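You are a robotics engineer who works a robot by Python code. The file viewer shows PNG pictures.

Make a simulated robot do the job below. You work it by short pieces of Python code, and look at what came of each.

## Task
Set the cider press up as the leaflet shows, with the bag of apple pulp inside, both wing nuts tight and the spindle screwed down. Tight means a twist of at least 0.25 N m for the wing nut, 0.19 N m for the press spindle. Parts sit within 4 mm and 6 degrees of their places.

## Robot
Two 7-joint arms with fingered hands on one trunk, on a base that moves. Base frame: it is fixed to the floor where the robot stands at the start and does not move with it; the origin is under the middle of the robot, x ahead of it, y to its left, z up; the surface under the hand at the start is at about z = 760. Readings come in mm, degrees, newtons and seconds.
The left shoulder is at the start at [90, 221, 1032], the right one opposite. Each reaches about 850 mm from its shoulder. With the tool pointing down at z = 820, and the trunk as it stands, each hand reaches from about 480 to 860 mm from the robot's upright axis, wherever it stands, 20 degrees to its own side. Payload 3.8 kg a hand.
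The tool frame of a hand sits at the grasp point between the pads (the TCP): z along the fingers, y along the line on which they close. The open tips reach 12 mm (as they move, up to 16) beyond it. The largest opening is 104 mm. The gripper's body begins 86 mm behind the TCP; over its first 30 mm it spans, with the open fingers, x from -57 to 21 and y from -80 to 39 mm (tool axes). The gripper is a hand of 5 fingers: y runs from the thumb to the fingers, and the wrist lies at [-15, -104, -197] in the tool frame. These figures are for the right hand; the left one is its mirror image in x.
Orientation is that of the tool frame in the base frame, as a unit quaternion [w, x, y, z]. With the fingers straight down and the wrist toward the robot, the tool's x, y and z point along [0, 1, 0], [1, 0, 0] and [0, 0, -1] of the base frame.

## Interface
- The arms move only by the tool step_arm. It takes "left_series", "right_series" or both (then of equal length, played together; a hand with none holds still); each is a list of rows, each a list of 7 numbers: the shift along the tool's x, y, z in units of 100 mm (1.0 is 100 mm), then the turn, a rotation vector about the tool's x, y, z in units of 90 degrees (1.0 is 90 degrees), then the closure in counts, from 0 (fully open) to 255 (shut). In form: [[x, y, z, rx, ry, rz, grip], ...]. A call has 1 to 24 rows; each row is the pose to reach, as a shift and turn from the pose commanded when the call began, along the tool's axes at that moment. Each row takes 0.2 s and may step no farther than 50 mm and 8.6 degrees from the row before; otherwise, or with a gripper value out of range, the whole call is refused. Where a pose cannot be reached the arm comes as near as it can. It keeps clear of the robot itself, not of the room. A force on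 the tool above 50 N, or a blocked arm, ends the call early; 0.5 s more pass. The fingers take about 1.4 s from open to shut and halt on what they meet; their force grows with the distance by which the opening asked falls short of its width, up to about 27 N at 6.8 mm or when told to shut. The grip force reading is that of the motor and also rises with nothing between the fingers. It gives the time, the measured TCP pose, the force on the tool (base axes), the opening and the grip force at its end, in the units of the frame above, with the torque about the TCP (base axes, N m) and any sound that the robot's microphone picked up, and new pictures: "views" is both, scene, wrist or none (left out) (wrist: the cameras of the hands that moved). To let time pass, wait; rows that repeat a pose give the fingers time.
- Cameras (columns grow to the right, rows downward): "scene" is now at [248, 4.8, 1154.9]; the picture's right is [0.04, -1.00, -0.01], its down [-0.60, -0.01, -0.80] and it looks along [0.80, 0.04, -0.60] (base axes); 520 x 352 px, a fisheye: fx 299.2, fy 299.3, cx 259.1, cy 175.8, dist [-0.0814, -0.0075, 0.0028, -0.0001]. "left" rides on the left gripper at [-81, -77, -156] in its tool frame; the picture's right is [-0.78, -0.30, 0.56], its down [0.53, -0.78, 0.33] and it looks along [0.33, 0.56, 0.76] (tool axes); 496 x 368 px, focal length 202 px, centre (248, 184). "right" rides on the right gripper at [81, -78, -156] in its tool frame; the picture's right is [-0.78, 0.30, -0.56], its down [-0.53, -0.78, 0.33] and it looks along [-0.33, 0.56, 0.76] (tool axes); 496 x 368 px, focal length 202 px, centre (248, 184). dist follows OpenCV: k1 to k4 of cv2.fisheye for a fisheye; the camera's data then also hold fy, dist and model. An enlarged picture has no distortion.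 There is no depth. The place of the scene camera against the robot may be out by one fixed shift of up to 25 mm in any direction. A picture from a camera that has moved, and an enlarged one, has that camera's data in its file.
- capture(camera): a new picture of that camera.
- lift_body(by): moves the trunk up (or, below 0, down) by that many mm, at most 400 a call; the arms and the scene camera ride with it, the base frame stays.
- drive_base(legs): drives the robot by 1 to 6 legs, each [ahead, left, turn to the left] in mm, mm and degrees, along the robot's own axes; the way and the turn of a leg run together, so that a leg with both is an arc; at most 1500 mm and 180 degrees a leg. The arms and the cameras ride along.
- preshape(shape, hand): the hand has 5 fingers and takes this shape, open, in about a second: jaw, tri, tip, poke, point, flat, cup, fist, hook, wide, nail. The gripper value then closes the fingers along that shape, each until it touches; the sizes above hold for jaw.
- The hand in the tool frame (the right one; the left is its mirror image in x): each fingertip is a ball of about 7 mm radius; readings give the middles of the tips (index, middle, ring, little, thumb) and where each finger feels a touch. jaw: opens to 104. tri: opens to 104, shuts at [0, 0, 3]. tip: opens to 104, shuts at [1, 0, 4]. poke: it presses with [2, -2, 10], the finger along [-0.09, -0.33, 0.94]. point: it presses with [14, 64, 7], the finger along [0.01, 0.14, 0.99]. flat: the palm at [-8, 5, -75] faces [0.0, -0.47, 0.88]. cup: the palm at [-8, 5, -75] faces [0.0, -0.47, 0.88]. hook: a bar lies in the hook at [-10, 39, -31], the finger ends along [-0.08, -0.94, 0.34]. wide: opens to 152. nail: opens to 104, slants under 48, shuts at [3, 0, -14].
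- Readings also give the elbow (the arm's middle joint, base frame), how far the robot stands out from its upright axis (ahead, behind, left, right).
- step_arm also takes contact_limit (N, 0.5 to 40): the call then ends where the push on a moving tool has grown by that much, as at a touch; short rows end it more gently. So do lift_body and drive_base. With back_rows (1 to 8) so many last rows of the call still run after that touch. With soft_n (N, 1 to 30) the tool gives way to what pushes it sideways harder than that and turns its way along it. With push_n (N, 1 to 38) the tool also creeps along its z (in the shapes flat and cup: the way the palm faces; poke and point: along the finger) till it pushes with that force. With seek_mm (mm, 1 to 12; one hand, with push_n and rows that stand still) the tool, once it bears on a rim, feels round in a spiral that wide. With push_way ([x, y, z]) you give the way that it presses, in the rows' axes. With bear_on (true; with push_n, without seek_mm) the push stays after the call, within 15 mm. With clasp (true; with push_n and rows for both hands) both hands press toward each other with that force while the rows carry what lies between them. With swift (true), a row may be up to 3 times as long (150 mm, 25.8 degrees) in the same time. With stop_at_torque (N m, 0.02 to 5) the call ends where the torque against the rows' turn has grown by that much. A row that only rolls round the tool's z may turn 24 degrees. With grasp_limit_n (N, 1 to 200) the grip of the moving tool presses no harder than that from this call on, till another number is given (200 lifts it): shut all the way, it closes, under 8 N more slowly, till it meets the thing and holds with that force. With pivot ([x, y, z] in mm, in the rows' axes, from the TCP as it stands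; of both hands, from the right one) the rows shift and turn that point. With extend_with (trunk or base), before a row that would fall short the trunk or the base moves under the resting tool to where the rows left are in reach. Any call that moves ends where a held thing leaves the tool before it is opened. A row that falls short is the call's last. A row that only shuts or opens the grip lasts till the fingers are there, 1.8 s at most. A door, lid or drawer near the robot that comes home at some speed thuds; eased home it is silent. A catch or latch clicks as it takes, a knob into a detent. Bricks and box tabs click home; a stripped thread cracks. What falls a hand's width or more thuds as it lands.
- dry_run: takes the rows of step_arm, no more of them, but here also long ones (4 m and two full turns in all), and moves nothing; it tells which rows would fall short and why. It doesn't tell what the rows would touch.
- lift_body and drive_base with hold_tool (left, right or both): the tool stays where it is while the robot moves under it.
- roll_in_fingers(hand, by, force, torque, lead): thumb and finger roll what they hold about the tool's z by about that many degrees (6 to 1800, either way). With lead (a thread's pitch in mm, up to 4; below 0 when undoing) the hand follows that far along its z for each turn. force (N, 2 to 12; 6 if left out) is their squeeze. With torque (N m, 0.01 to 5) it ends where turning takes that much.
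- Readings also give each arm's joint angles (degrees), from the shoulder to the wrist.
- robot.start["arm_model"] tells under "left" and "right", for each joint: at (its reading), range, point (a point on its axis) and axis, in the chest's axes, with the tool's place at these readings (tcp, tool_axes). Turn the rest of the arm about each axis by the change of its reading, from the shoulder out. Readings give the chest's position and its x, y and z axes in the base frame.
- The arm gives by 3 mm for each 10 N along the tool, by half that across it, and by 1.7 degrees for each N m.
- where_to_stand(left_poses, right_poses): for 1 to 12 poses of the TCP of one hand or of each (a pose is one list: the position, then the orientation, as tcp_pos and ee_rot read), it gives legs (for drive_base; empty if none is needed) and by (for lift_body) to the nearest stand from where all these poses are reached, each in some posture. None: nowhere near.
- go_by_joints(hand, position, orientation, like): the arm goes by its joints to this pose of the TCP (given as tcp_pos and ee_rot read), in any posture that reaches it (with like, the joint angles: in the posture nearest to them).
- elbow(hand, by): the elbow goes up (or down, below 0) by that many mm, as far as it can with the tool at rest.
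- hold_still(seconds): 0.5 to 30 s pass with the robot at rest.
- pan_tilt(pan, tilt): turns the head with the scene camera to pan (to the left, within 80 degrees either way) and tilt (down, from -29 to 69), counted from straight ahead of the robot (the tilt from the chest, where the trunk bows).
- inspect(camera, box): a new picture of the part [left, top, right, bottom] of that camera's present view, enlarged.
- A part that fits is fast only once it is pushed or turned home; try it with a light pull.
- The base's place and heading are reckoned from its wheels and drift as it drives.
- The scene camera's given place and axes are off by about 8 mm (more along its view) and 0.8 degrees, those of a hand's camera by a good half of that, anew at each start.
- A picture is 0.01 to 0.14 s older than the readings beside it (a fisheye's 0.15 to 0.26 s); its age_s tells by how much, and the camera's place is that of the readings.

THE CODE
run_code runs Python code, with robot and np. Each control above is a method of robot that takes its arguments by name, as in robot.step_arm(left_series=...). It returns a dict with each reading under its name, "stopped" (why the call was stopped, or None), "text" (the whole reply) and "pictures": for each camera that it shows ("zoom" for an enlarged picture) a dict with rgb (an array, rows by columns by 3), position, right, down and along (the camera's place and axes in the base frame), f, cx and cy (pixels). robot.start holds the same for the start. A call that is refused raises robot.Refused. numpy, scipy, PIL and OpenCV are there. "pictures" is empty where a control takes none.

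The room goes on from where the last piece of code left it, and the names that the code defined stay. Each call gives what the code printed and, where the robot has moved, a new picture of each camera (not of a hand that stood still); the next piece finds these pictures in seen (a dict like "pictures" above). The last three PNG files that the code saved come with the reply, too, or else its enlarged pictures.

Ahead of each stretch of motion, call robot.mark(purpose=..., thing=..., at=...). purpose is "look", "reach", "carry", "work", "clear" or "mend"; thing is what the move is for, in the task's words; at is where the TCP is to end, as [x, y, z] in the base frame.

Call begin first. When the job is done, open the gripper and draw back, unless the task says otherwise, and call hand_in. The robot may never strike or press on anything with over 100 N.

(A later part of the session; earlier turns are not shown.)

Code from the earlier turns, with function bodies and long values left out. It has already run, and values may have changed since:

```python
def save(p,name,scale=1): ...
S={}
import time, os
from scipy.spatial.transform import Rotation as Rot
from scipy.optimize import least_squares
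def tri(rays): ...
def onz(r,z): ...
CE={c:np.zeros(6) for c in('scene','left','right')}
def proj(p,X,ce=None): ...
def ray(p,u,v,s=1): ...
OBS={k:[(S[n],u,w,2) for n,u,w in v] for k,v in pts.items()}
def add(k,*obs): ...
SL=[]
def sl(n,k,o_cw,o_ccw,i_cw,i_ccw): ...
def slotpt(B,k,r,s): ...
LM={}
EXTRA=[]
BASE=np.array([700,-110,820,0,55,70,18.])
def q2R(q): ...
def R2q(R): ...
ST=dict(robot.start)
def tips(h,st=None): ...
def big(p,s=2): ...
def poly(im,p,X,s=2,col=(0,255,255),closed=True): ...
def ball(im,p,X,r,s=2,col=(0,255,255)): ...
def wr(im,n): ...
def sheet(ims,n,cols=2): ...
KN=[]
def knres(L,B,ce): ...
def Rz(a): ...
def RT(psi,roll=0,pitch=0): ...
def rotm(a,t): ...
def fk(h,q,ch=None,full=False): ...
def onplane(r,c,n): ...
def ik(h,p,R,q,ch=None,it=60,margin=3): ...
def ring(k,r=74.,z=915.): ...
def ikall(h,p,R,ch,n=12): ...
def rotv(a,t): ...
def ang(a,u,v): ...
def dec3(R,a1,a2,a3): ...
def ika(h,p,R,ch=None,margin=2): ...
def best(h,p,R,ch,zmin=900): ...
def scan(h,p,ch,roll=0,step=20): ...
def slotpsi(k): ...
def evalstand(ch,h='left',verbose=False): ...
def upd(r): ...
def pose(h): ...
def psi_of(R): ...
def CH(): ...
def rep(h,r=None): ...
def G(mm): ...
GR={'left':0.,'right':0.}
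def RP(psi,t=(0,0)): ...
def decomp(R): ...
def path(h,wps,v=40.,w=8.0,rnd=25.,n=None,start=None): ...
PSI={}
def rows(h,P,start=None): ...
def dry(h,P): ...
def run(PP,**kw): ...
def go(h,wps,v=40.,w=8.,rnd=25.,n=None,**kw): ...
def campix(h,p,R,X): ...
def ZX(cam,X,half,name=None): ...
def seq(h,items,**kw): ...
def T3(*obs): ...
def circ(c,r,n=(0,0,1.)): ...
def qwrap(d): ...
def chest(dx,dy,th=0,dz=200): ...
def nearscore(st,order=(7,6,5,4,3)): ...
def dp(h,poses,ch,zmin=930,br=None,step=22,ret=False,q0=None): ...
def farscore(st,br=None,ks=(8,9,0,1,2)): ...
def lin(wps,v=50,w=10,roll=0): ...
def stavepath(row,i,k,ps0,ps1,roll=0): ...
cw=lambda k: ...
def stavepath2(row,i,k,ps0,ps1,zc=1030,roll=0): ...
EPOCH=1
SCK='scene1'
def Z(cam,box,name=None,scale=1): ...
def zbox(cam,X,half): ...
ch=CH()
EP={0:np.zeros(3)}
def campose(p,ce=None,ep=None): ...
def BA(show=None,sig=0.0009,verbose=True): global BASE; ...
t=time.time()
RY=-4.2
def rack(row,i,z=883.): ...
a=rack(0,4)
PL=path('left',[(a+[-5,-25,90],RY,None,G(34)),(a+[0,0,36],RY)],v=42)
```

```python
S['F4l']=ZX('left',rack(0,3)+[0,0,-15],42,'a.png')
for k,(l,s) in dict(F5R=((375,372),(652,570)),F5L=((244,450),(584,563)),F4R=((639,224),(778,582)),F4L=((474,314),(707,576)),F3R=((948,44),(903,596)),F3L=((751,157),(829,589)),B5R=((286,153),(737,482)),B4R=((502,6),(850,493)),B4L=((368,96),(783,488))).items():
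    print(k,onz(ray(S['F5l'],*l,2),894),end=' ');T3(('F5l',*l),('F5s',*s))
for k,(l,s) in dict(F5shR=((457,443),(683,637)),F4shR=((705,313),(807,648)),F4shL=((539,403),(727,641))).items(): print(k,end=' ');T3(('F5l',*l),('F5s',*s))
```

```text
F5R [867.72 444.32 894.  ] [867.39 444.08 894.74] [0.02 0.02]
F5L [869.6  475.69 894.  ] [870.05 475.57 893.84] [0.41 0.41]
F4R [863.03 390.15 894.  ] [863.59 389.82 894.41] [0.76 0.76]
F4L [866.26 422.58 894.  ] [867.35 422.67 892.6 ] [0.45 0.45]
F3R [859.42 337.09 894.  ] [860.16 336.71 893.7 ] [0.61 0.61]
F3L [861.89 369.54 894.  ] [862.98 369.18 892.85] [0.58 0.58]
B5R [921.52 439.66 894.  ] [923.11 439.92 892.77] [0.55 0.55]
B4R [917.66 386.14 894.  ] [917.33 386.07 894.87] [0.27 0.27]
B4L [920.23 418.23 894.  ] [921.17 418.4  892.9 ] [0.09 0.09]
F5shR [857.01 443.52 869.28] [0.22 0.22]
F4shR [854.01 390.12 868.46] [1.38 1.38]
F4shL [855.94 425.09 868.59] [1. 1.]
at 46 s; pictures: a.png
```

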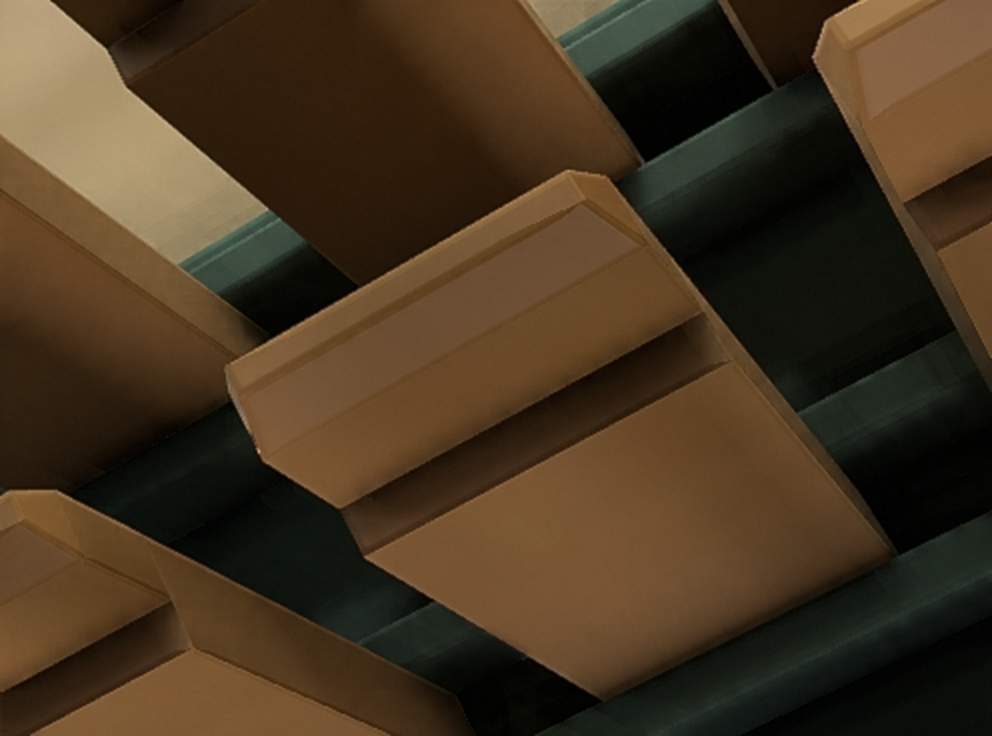

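```python
u=np.array([np.cos(np.radians(RY)),np.sin(np.radians(RY)),0]);v=np.array([-u[1],u[0],0]);o=rack(0,3)
for k,(a_,b_,z) in dict(topBR=(568,169,893.8),topBL=(226,366,893.8),topFR=(577,188,893.8),shR=(731,362,868.8),shL=(366,555,868.8),footR=(706,312,868.8),footL=(341,509,868.8),tapR=(646,246,886),tapL=(266,460,886),tapBR=(604,176,886),railR=(895,556,787),railL=(606,701,787)).items():
    X=onz(ray(S['F4l'],a_,b_,2),z)-o;print(k,round(X@u,1),round(X@v,1))
```

```text
topBR 1.8 -16.1
topBL 1.9 15.8
topFR -0.0 -15.9
shR -9.7 -17.6
shL -9.5 17.8
footR -4.8 -18.1
footL -4.7 17.9
tapR -3.9 -17.6
tapL -4.0 18.1
tapBR 3.2 -17.8
railR -9.8 -17.8
railL -10.0 17.7
at 46 s; pictures: none, as the robot has not moved
```

```python
def grip(h,T,ps,t=None,g0=None,tol=1.2,**kw):
    """settle on T if needed, then shut"""
    p,_=pose(h);items=[]
    if np.linalg.norm(p-T)>tol: items+=[(T,ps,t,GR[h] if g0 is None else g0)]*2
    else: T=p
    return seq(h,items+[(T,ps,t,255)],**kw)
a=np.array([866.1,460.2,883.3])
r=go('left',[(a+[0,0,1],RY,None,G(24))],v=18)
r=grip('left',a,RY,g0=G(18),grasp_limit_n=200);print(ST['left_fingertips'])
S['g1']=ZX('left',a+[0,0,-30],60,'a.png')
```

```text
left t 47.4 p [868.9 460.4 883.8] psi -3.9 tilt [0.25 0.07] F [0.6, -0.2, -0.2] T [0.0, -0.03, 0.07] open 22.4 gf 0.1 q [54.3, 87.6, -97.2, 40.4, 165.0, -36.9, -64.2] stop: None
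    left joints allow a turn about the tool's z of: [0.0, -10.0] | stops so far: 1
left t 49.2 p [866.5 459.9 882.3] psi -3.9 tilt [0.25 0.07] F [-0.1, -0.7, 0.1] T [-0.01, -0.02, 0.01] open 1.9 gf 26.7 q [48.8, 88.1, -91.7, 41.2, 165.1, -36.6, -64.4] stop: None
    left_mean force: [0.12, 0.13, 0.16] | left_touch: [[-8.1, 3.6, 4.2], [8.1, 2.6, 4.4], -, -, [1.0, -4.7, 3.2]] | right_mean force: [-0.12, 0.18, -0.31] | left joints allow a turn about the tool's z of: [10.0, -10.0] | stops so far: 1
[[-7.9, 7.3, 4.2], [8.0, 7.4, 4.3], [25.1, -7.4, -57.3], [36.9, -7.6, -64.4], [0.1, -10.2, 2.9]]
at 49 s; pictures: scene, left, a.png
```

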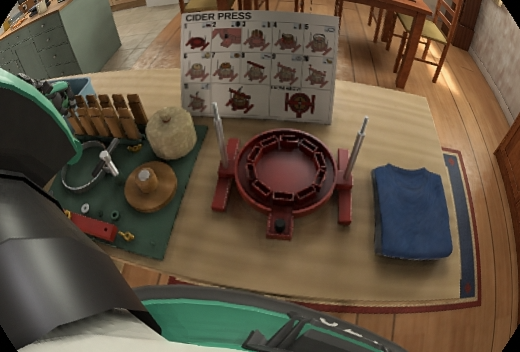

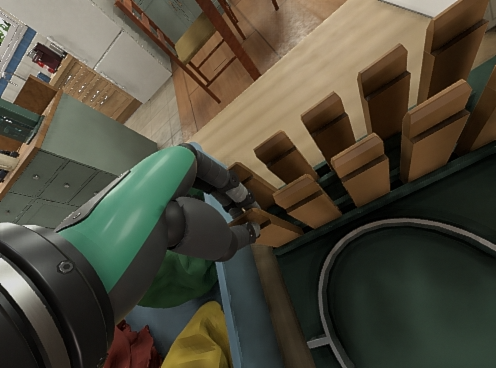

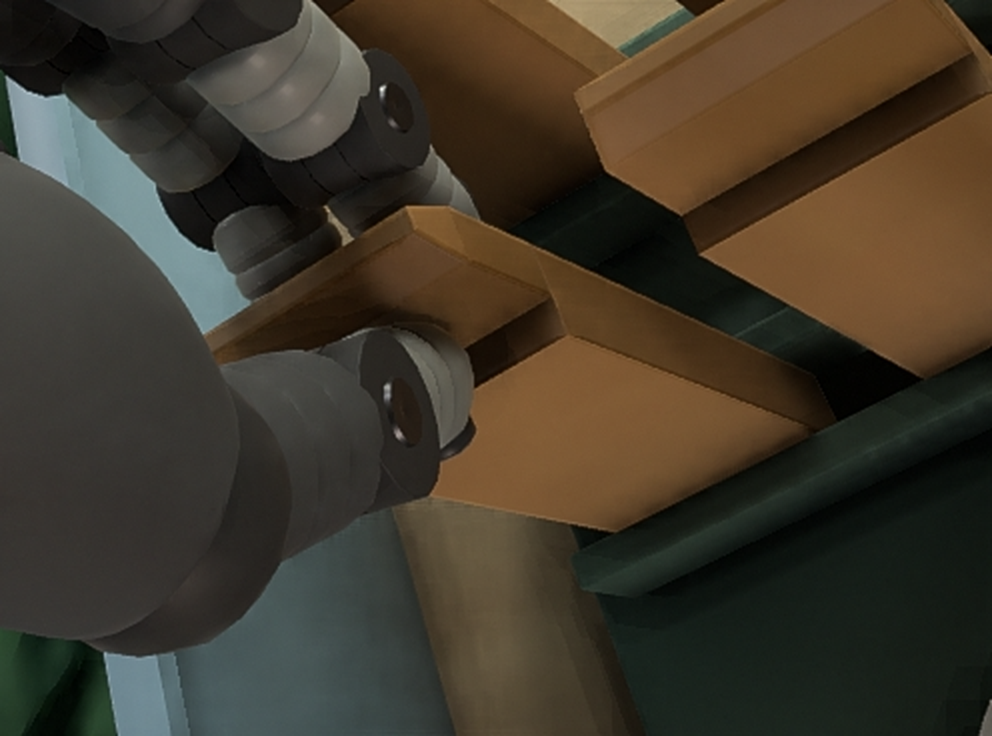

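```python
def ring(k,r=73.6,z=914.3):
    a=BASE[3]+np.radians(36*k);return np.array([BASE[0]+r*np.cos(a),BASE[1]+r*np.sin(a),z])
p0,_=pose('left');k=2;b=ring(k,z=952);ps=cw(k);print(b,ps)
PL=path('left',[(p0+[0,0,40],RY),(p0+[-25,-15,140],RY-3),([850,0,1030],-85),(b+[0,0,50],ps),(b,ps)],v=40,rnd=25)
dry('left',PL+path('left',[(ring(k),ps)],start=PL[-1][:2]));print(len(PL))
```

```text
[784.84 -94.14 952.  ] -109.89752625395948
dry left 22 every row is in reach | left fingertips at the last pose, as now bent (base frame): [[771.0, -98.0, 912.0], [787.0, -103.0, 912.0], [807.0, -96.0, 974.0], [819.0, -99.0, 980.0], [785.0, -86.0, 913.0]]
20
at 49 s; pictures: scene
```

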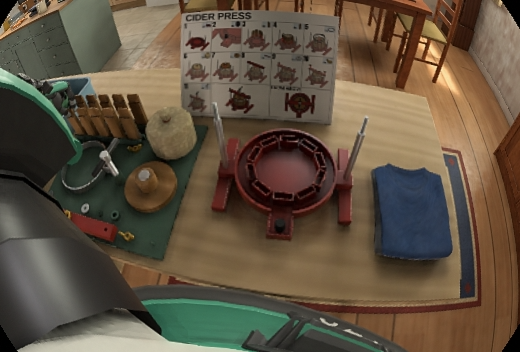

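```python
robot.mark(purpose='carry',thing='stave 1',at=[float(x) for x in ring(k)])
r=run({'left':PL});print(ST['left_fingertips'])
S['h1l']=ZX('left',ring(k,z=880),60,'a.png');S['h1s']=ZX('scene',ring(k,z=870),40,'b.png');S['h1r']=ZX('right',ring(k,z=860),41,'c.png')
```

```text
left t 53.7 p [780.2 -94.1 952.2] psi -110.0 tilt [-0.03  0.47] F [-0.1, -0.5, -0.1] T [0.02, 0.02, 0.04] open 0.8 gf 26.8 q [49.6, 66.3, -54.4, 99.0, 106.7, -70.0, -66.3] stop: None
    left_touch: [[-7.4, 4.0, 3.1], [9.5, 3.3, 3.9], -, -, [1.4, -3.8, 3.6]] | left joints allow a turn about the tool's z of: [130.0, -200.0] | stops so far: 1
[[-7.9, 8.5, 4.0], [9.9, 7.7, 4.0], [25.4, -4.5, -65.6], [37.4, -6.2, -71.0], [1.2, -8.1, 2.1]]
at 54 s; pictures: scene, left, a.png, b.png, c.png
```

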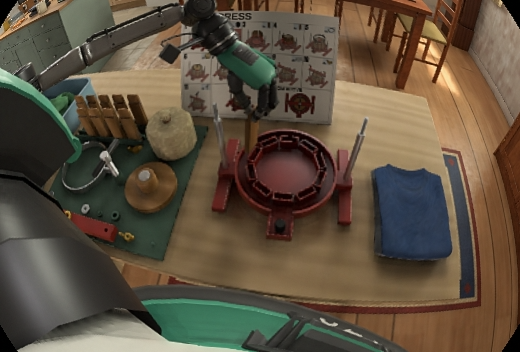

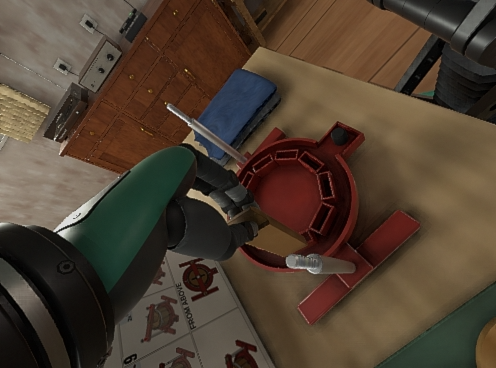

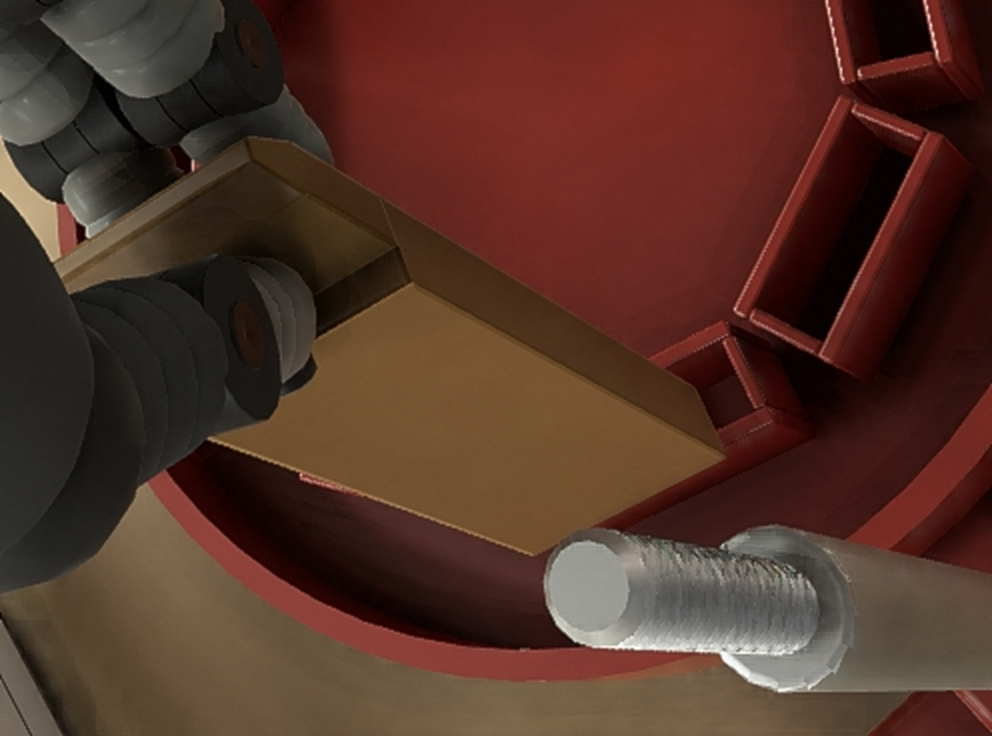

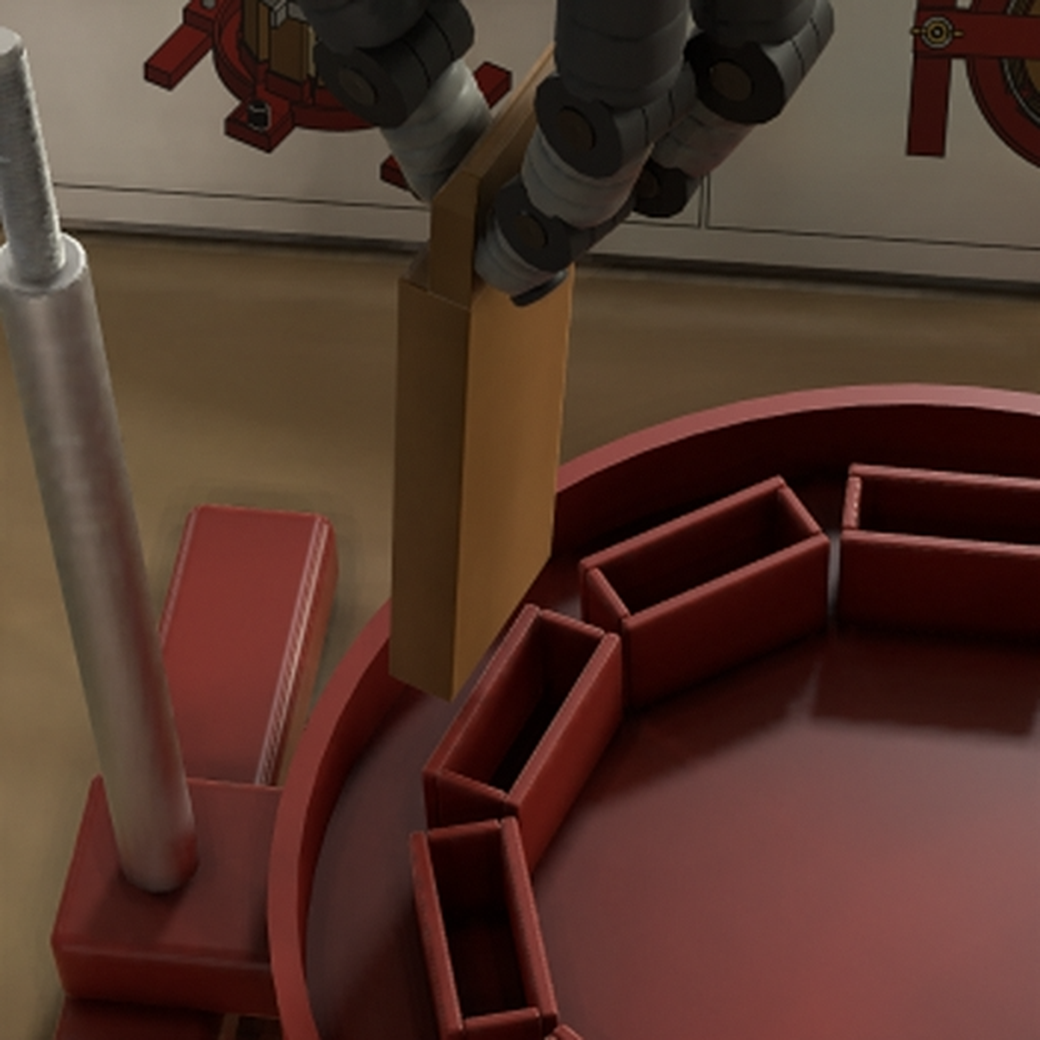

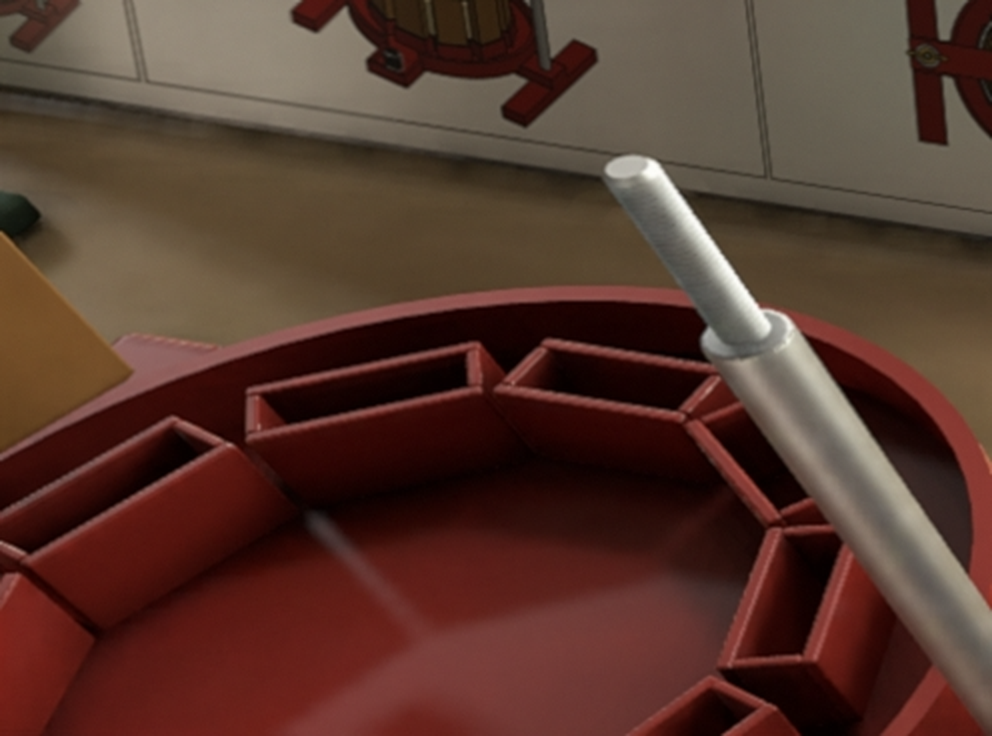

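```python
SW=17.9
def stv(name,H=128.):
    # stave frame: origin tenon centre 11 below top, x width, y outer->inner, z down
    lev,side,sx=name[0],name[1],{'+':1,'-':-1}[name[2]]
    if lev=='t': return np.array([sx*16.,3.5 if side=='i' else 1.5,-11.])
    return np.array([sx*SW,3.5 if side=='i' else(-8.5 if side=='o' else -3.5),14. if lev=='s' else H-11])
def sk(name):
    k=int(name[0]);return slotpt(BASE,k,1 if name[1]=='o' else 0,1 if name[2]=='+' else -1)
HLEN=128.
def fitstave(views,freeH=False,show=True):
    """views: list of (pic, stave picks, socket picks)"""
    p0,Rh=pose('left');n=len(views)
    def un(x): return p0+x[:3],Rh@Rot.from_rotvec(x[3:6]).as_matrix(),(HLEN+x[6] if freeH else HLEN)
    def f(x):
        p,R,H=un(x);r=[x[:3]/4,x[3:6]/.15,[x[6]/3]]
        for i,(pic,a,b) in enumerate(views):
            d=x[7+6*i:13+6*i];ce=CE[pic['cam']]+d;r+=[d[:3]/.8,d[3:]/.002]
            X=np.array([p+R@stv(k,H) for k in a]+[sk(k) for k in b]);uv=np.array(list(a.values())+list(b.values()))/2
            r.append(((proj(pic,X,ce)-uv)/0.9).ravel())
        return np.concatenate(r)
    o=least_squares(f,np.zeros(7+6*n),x_scale=np.r_[1,1,1,.01,.01,.01,1,np.tile([1,1,1,.002,.002,.002],n)],loss='soft_l1',f_scale=2)
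    p,R,H=un(o.x)
    if show: print('stave in tool: off',Rh.T@(p-p0),'rot',np.degrees(o.x[3:6]),'H %.1f'%H,'rms %.2f max %.1f'%(np.sqrt(np.mean(o.fun**2)),np.abs(o.fun).max()))
    return p,R,H
def footerr(p,R,k):
    a=BASE[3]+np.radians(36*k);rad=np.array([np.cos(a),np.sin(a),0]);tan=np.array([-rad[1],rad[0],0])
    F=p+R@np.array([0,-2.5,HLEN-11]);c=np.array([BASE[0],BASE[1],BASE[2]])+rad*(BASE[4]+BASE[5])/2
    Rt=RT(slotpsi(k));print('foot radial %.2f tang %.2f height %.1f'%((F-c)@rad,(F-c)@tan,F[2]-c[2]),'rot',np.degrees(Rot.from_matrix(Rt.T@R).as_rotvec()))
V=[(S['h1l'],{'bo-':(727,456),'bo+':(533,556),'bi-':(694,386),'so-':(412,281),'si-':(381,199),'ti-':(247,137)},{'2i+':(725,320),'3i-':(733,313),'3i+':(841,94),'3o-':(831,363),'3o+':(944,137),'4i-':(843,85)}),
(S['h1s'],{'bo-':(388,676),'bi-':(452,701),'bi+':(551,555),'so-':(399,279),'si-':(471,308),'ti-':(478,178)},{'2o-':(528,603),'2o+':(423,771),'2i-':(621,636),'2i+':(514,804),'1o-':(780,476),'1o+':(580,567),'1i-':(830,539),'1i+':(625,626),'3o-':(411,833),'3i-':(515,817)}),
(S['h1r'],{'bi+':(133,373)},{'2o-':(175,416),'2i-':(233,445),'2i+':(24,563),'1o-':(478,341),'1o+':(247,389),'1i-':(484,393),'1i+':(247,441)})]
p,R,H=fitstave(V,True);footerr(p,R,2)
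p,R,H=fitstave(V);footerr(p,R,2)
p1,R1,_=fitstave(V[:1]);footerr(p1,R1,2)
c=[onz(ray(S['h1l'],*uv,2),BASE[2]-.5) for uv in[(853,109),(915,140),(821,342),(754,313)]];print([round(float(np.linalg.norm(c[i]-c[i-1])),1) for i in range(4)])
```

```text
stave in tool: off [ 4.53 -1.37 -1.69] rot [ 4.97  0.42 -0.52] H 125.1 rms 1.10 max 3.5
foot radial 9.90 tang -1.91 height 15.3 rot [ 4.94  0.9  -0.4 ]
stave in tool: off [ 3.63 -1.44 -3.39] rot [ 4.87  1.17 -1.16] H 128.0 rms 1.31 max 5.1
foot radial 9.78 tang -2.44 height 17.0 rot [ 4.83  1.65 -1.04]
stave in tool: off [ 4.14 -1.73 -1.67] rot [ 4.27  1.36 -2.  ] H 128.0 rms 0.83 max 2.4
foot radial 8.88 tang -3.26 height 15.2 rot [ 4.23  1.83 -1.88]
[38.7, 11.5, 37.0, 12.0]
at 54 s; pictures: none, as the robot has not moved
```

```python
def toolray(pic,u,v,p,R,z):
    o,d=ray(pic,u,v,2);o=R.T@(o-p);d=R.T@d;return o+d*(z-o[2])/d[2]
print(toolray(S['g1'],409,205,np.array([866.5,459.9,882.3]),RP(-3.9,(.25,.07)),-11.5),toolray(S['h1l'],247,137,*pose('left'),-11.5))
print(toolray(S['g1'],569,335,np.array([866.5,459.9,882.3]),RP(-3.9,(.25,.07)),13.5),toolray(S['h1l'],412,281,*pose('left'),13.5))
HLEN=125.5
def drawstave(im,pic,p,R,col=(0,255,255)):
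    for lev in 'bs': poly(im,pic,[p+R@stv(lev+n,HLEN) for n in('o-','o+','i+','i-')],col=col)
    for n in('o-','o+','i+','i-'): poly(im,pic,[p+R@stv('b'+n,HLEN),p+R@stv('s'+n,HLEN)],col=col,closed=False)
    poly(im,pic,[p+R@stv('ti-'),p+R@stv('ti+')],col=col)
def drawsock(im,pic,ks=range(10)):
    for k in ks: poly(im,pic,[sk(str(k)+n) for n in('o-','o+','i+','i-')],col=(0,255,0))
p,R,H=fitstave(V);footerr(p,R,2)
for n,f in(('h1l','a.png'),('h1s','b.png')):
    im=big(S[n]);drawstave(im,S[n],p,R);drawsock(im,S[n]);wr(im,f)
```

```text
[-15.33   3.53 -11.5 ] [-11.33   4.5  -11.5 ]
[-17.2   -7.71  13.5 ] [-13.01  -8.43  13.5 ]
stave in tool: off [ 4.4  -1.39 -1.93] rot [ 4.95  0.52 -0.63] H 125.5 rms 1.10 max 3.8
foot radial 9.68 tang -1.94 height 18.0 rot [ 4.92  1.   -0.52]
at 54 s; pictures: a.png, b.png
```

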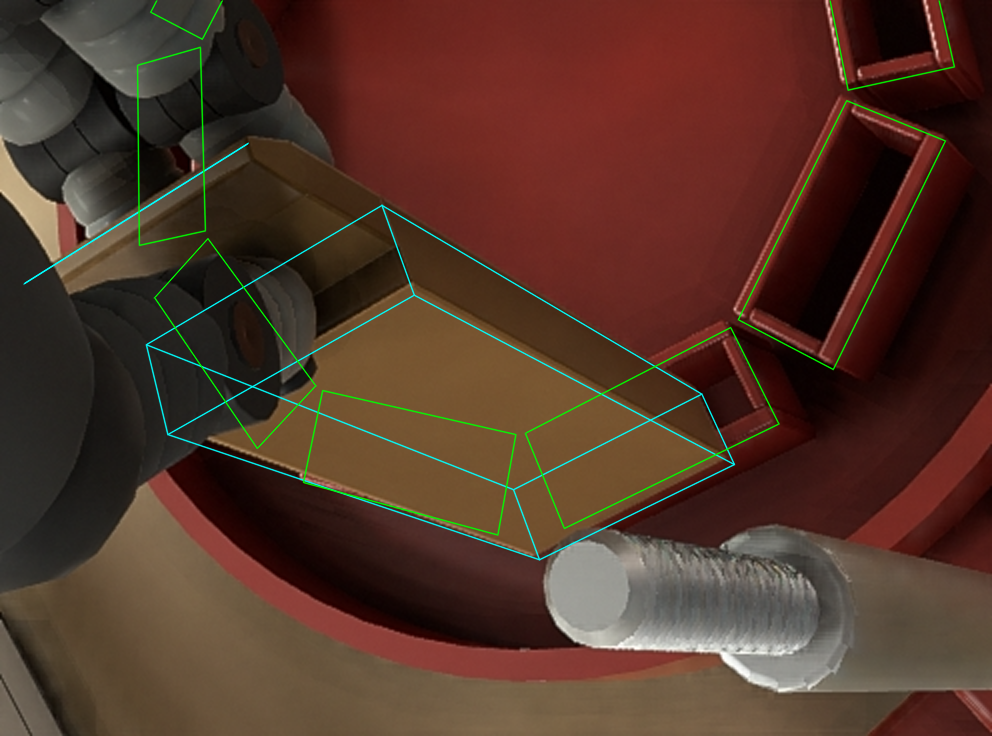

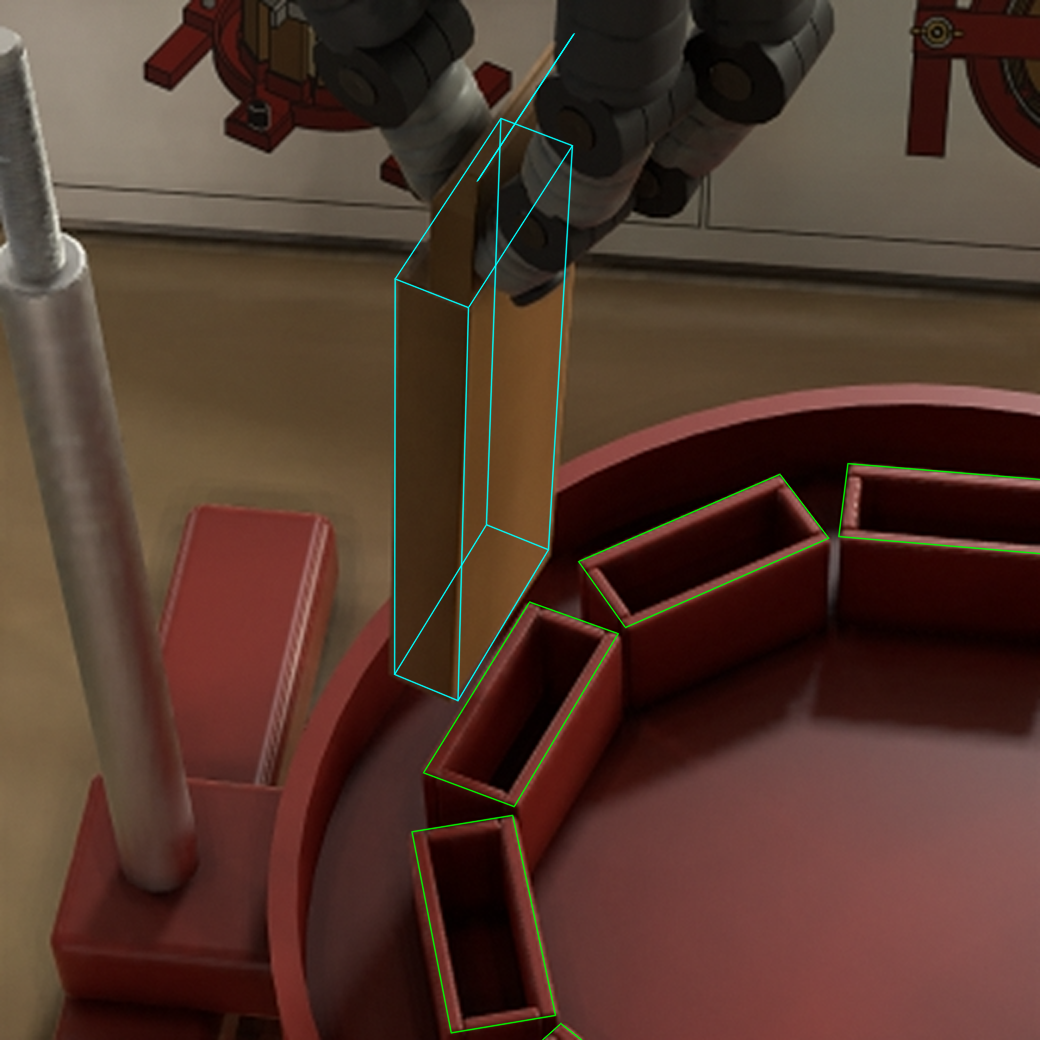

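```python
def handfor(p,R,k,h,dr=0,dt=0):
    """hand pose that puts the stave (now at p,R) plumb with its foot h above the mouth of socket k"""
    p0,Rh=pose('left');a=BASE[3]+np.radians(36*k);rad=np.array([np.cos(a),np.sin(a),0]);tan=np.array([-rad[1],rad[0],0])
    c=BASE[:3]+rad*((BASE[4]+BASE[5])/2+dr)+tan*dt+[0,0,h];Rt=RT(slotpsi(k));D=Rt@R.T
    F=p+R@np.array([0,-2.5,HLEN-11]);pn=c+D@(p0-F);ps,t=decomp(D@Rh);ps+=360*round((PSI['left']-ps)/360)
    return pn,ps,t
pn,ps,t=handfor(p,R,2,5,dr=-.4);print(pn,ps,t)
r=go('left',[(pn,ps,t)],n=4);print(ST['left_fingertips'],pose('left')[0]-pn)
def look(k,tag,z=835):
    S[tag+'l']=ZX('left',ring(k,z=875),56,'a.png');S[tag+'s']=ZX('scene',ring(k,z=865),36,'b.png')
look(2,'h2')
```

```text
[780.02 -94.44 940.01] -110.531896015161 [-4.95 -0.5 ]
left t 54.9 p [780.8 -94.1 938.4] psi -111.0 tilt [-5.05 -0.82] F [-0.6, -0.3, -0.2] T [0.0, 0.0, -0.01] open 0.0 gf 27.0 q [46.7, 65.5, -53.4, 95.1, 112.3, -69.7, -72.8] stop: None
    left_touch: [[-11.0, 3.4, 3.1], [9.3, 3.3, 3.1], -, -, [-1.0, -3.7, 3.0]] | left joints allow a turn about the tool's z of: [120.0, -210.0] | stops so far: 1
[[-11.0, 6.2, 3.1], [9.3, 7.3, 5.1], [25.4, -4.5, -65.6], [37.4, -6.2, -71.0], [-0.4, -7.4, 2.1]] [ 0.78  0.34 -1.61]
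at 55 s; pictures: scene, left, a.png, b.png
```

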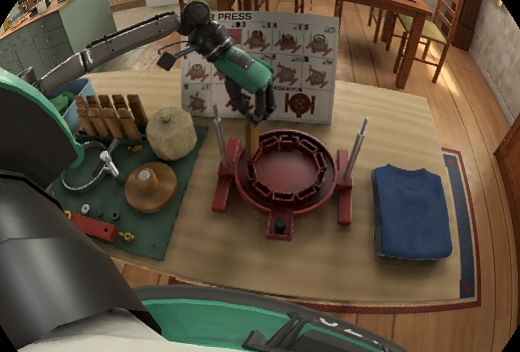

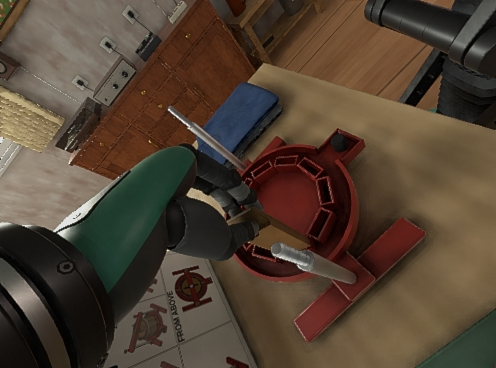

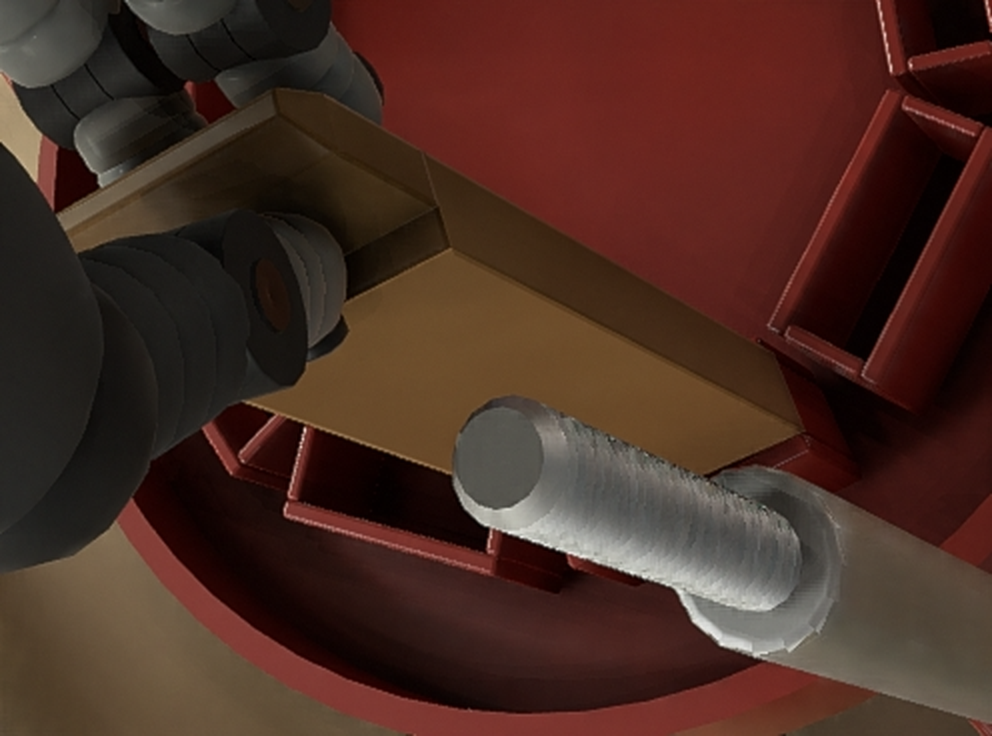

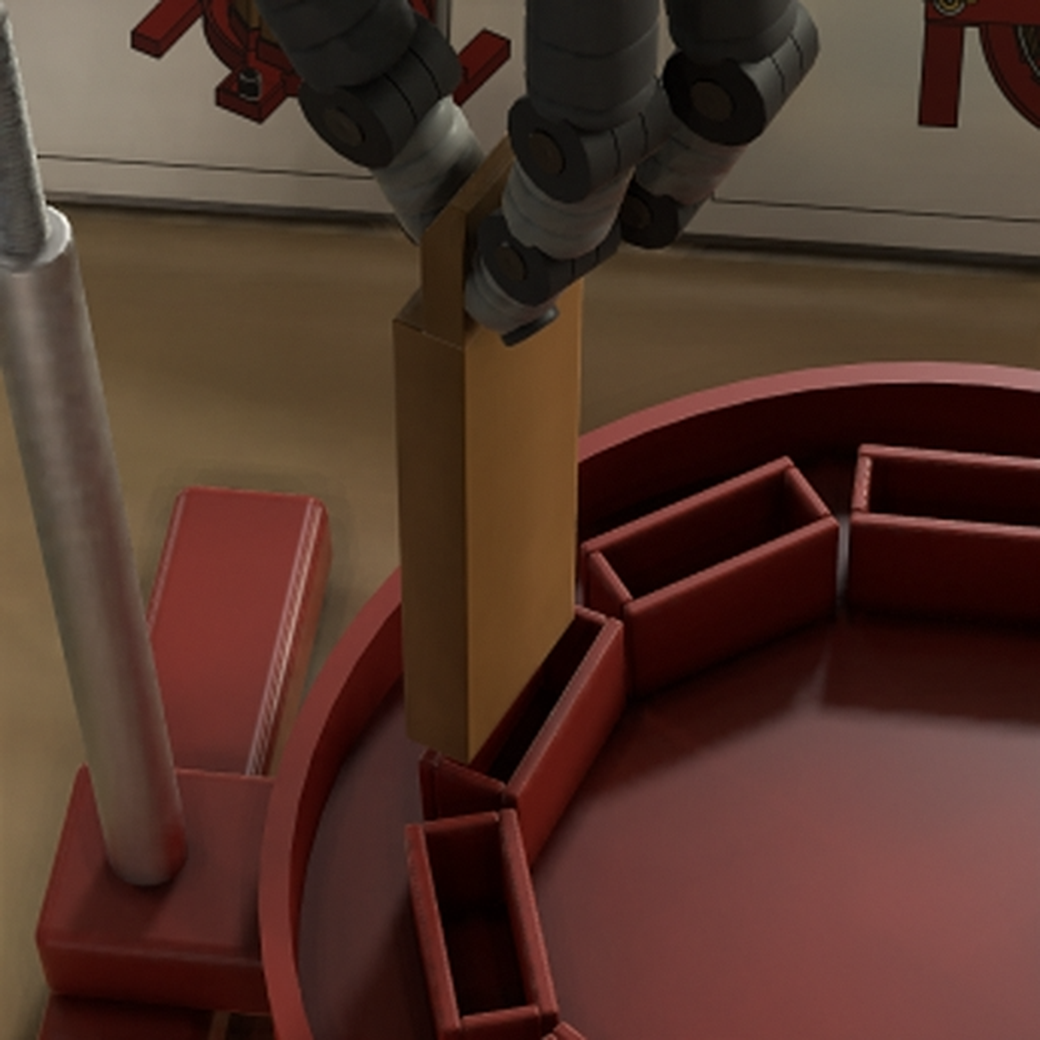

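```python
V=[(S['h2l'],{'bo-':(805,430),'bi-':(776,354),'so-':(450,247),'si-':(424,152),'ti-':(275,89)},{'3i-':(766,326),'3i+':(892,86),'3o-':(875,389),'4i-':(893,77),'1o-':(284,516),'1o+':(494,574)}),
(S['h2s'],{'bo-':(408,737),'bi-':(469,763),'bi+':(575,616),'so-':(393,319),'si-':(464,347),'ti-':(467,211)},{'2o+':(419,760),'2i-':(624,622),'2i+':(510,798),'1o-':(788,456),'1o+':(582,549),'1i-':(837,520),'1i+':(627,609),'3o-':(406,825),'3i-':(514,809)})]
p,R,H=fitstave(V,True);footerr(p,R,2)
p,R,H=fitstave(V);footerr(p,R,2)
print(toolray(S['h2l'],275,89,*pose('left'),-12.5),toolray(S['h2l'],450,247,*pose('left'),12.5))
```

```text
stave in tool: off [ 2.37 -1.18 -2.79] rot [ 6.24 -1.56  1.58] H 121.1 rms 1.16 max 2.6
foot radial 2.57 tang 5.77 height 4.4 rot [ 1.2  -2.29  2.79]
stave in tool: off [ 1.73 -1.35 -4.22] rot [ 6.29 -0.42  0.61] H 125.5 rms 1.70 max 5.1
foot radial 2.89 tang 4.27 height 5.8 rot [ 1.25 -1.2   1.77]
[-13.58   3.4  -12.5 ] [-14.96  -9.82  12.5 ]
at 55 s; pictures: none, as the robot has not moved
```

```python
HLEN=124.
p,R,H=fitstave(V);footerr(p,R,2)
pn,ps,t=handfor(p,R,2,4.5);print(pn,ps,t)
r=go('left',[(pn,ps,t)],n=3,grasp_limit_n=10);print(ST['left_fingertips'],pose('left')[0]-pn)
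look(2,'h3')
```

```text
stave in tool: off [ 1.89 -1.3  -3.88] rot [ 6.21 -0.82  0.89] H 124.0 rms 1.41 max 3.6
foot radial 2.65 tang 4.83 height 7.0 rot [ 1.17 -1.58  2.07]
[782.54 -95.19 936.03] -109.00768380574478 [-6.22  0.78]
left t 55.9 p [781.8 -94.6 939.1] psi -108.7 tilt [-6.03  0.76] F [0.0, 0.8, -0.5] T [0.0, 0.02, 0.02] open 1.1 gf 10.3 q [45.0, 67.1, -52.6, 96.5, 113.1, -66.1, -72.9] stop: None
    left_touch: [[-9.1, 3.4, 3.9], [8.3, 2.0, 4.5], -, -, [-1.4, -4.6, 3.8]] | left joints allow a turn about the tool's z of: [130.0, -200.0] | stops so far: 1
[[-8.7, 8.7, 4.3], [8.0, 5.7, 4.2], [25.4, -4.5, -65.6], [37.4, -6.2, -71.0], [-1.6, -10.0, 3.5]] [-0.74  0.59  3.07]
at 56 s; pictures: scene, a.png, b.png
```

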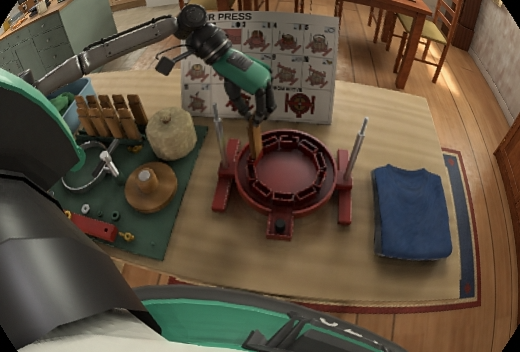

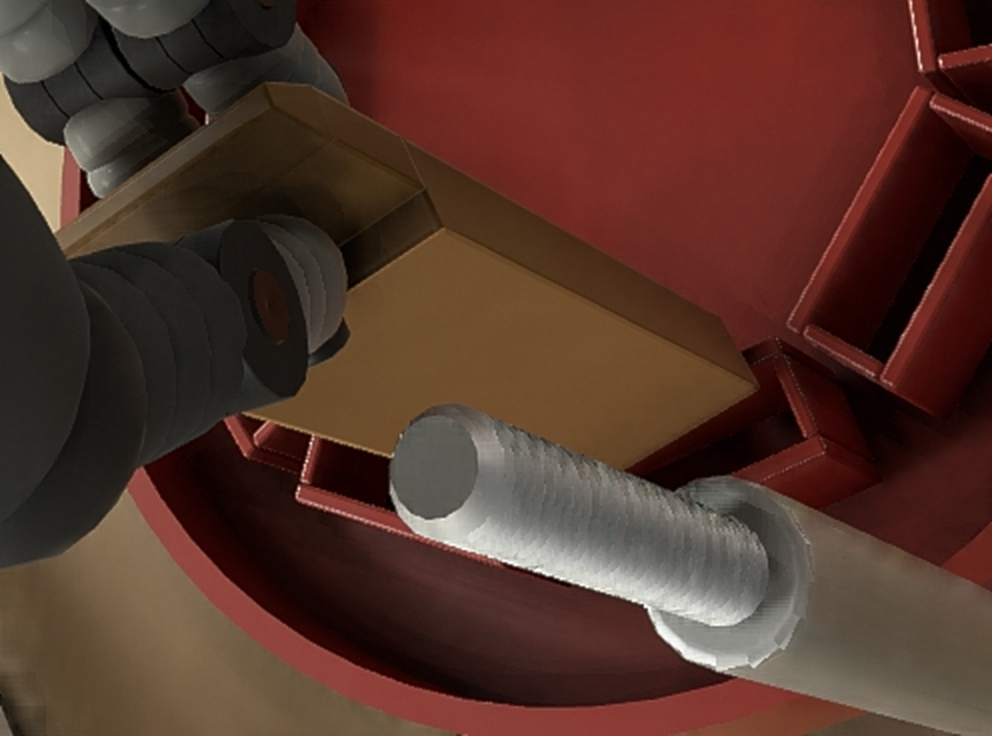

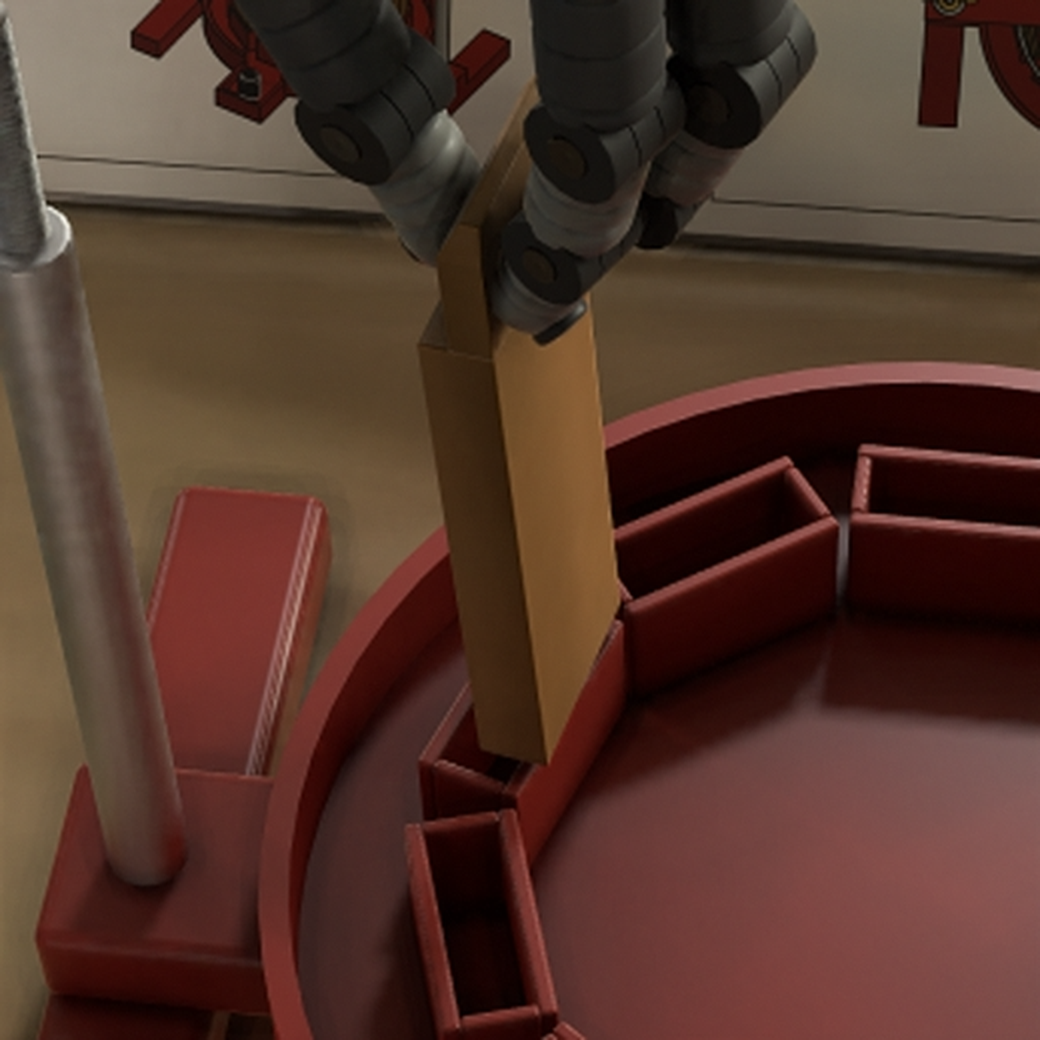

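```python
V=[(S['h3l'],{'bo-':(760,387),'bi-':(719,316),'so-':(443,227),'si-':(403,137),'ti-':(267,84)},{'2i+':(777,338),'3i-':(786,323),'3i+':(919,85),'4i-':(921,74),'1o-':(295,499)}),
(S['h3s'],{'bo-':(481,748),'bi-':(547,765),'bi+':(620,610),'so-':(418,345),'si-':(494,358),'ti-':(477,227)},{'2o+':(419,760),'2i-':(624,622),'2i+':(510,798),'1o-':(788,456),'1i-':(837,520),'1i+':(627,609),'3o-':(406,825),'3i-':(514,809)})]
p,R,H=fitstave(V,True);footerr(p,R,2)
r=upd(robot.hold_still(seconds=1.0));rep('left',r);print(ST['left_fingertips'])
look(2,'h4')
```

```text
stave in tool: off [ 2.74 -1.88  0.92] rot [ 3.02  0.17 -4.59] H 121.7 rms 1.09 max 3.2
foot radial -5.53 tang -1.48 height 2.8 rot [-3.03  0.72 -5.83]
left t 56.9 p [781.7 -94.7 939. ] psi -108.7 tilt [-6.15  0.78] F [0.9, -0.5, -0.4] T [0.0, -0.02, 0.03] open 0.9 gf 10.0 q [45.0, 67.1, -52.6, 96.5, 113.1, -66.1, -72.9] stop: None
    left_mean force: [0.17, 0.09, -0.25] | left_touch: [[-8.8, 2.5, 4.4], [8.4, 1.8, 4.0], -, -, [0.5, -4.5, 2.8]] | right_mean force: [0.19, -0.23, 0.08] | stops so far: 1
[[-8.7, 8.7, 4.3], [8.2, 6.8, 3.6], [25.4, -4.5, -65.6], [37.4, -6.2, -71.0], [-1.6, -10.0, 3.5]]
at 57 s; pictures: scene, a.png, b.png
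```

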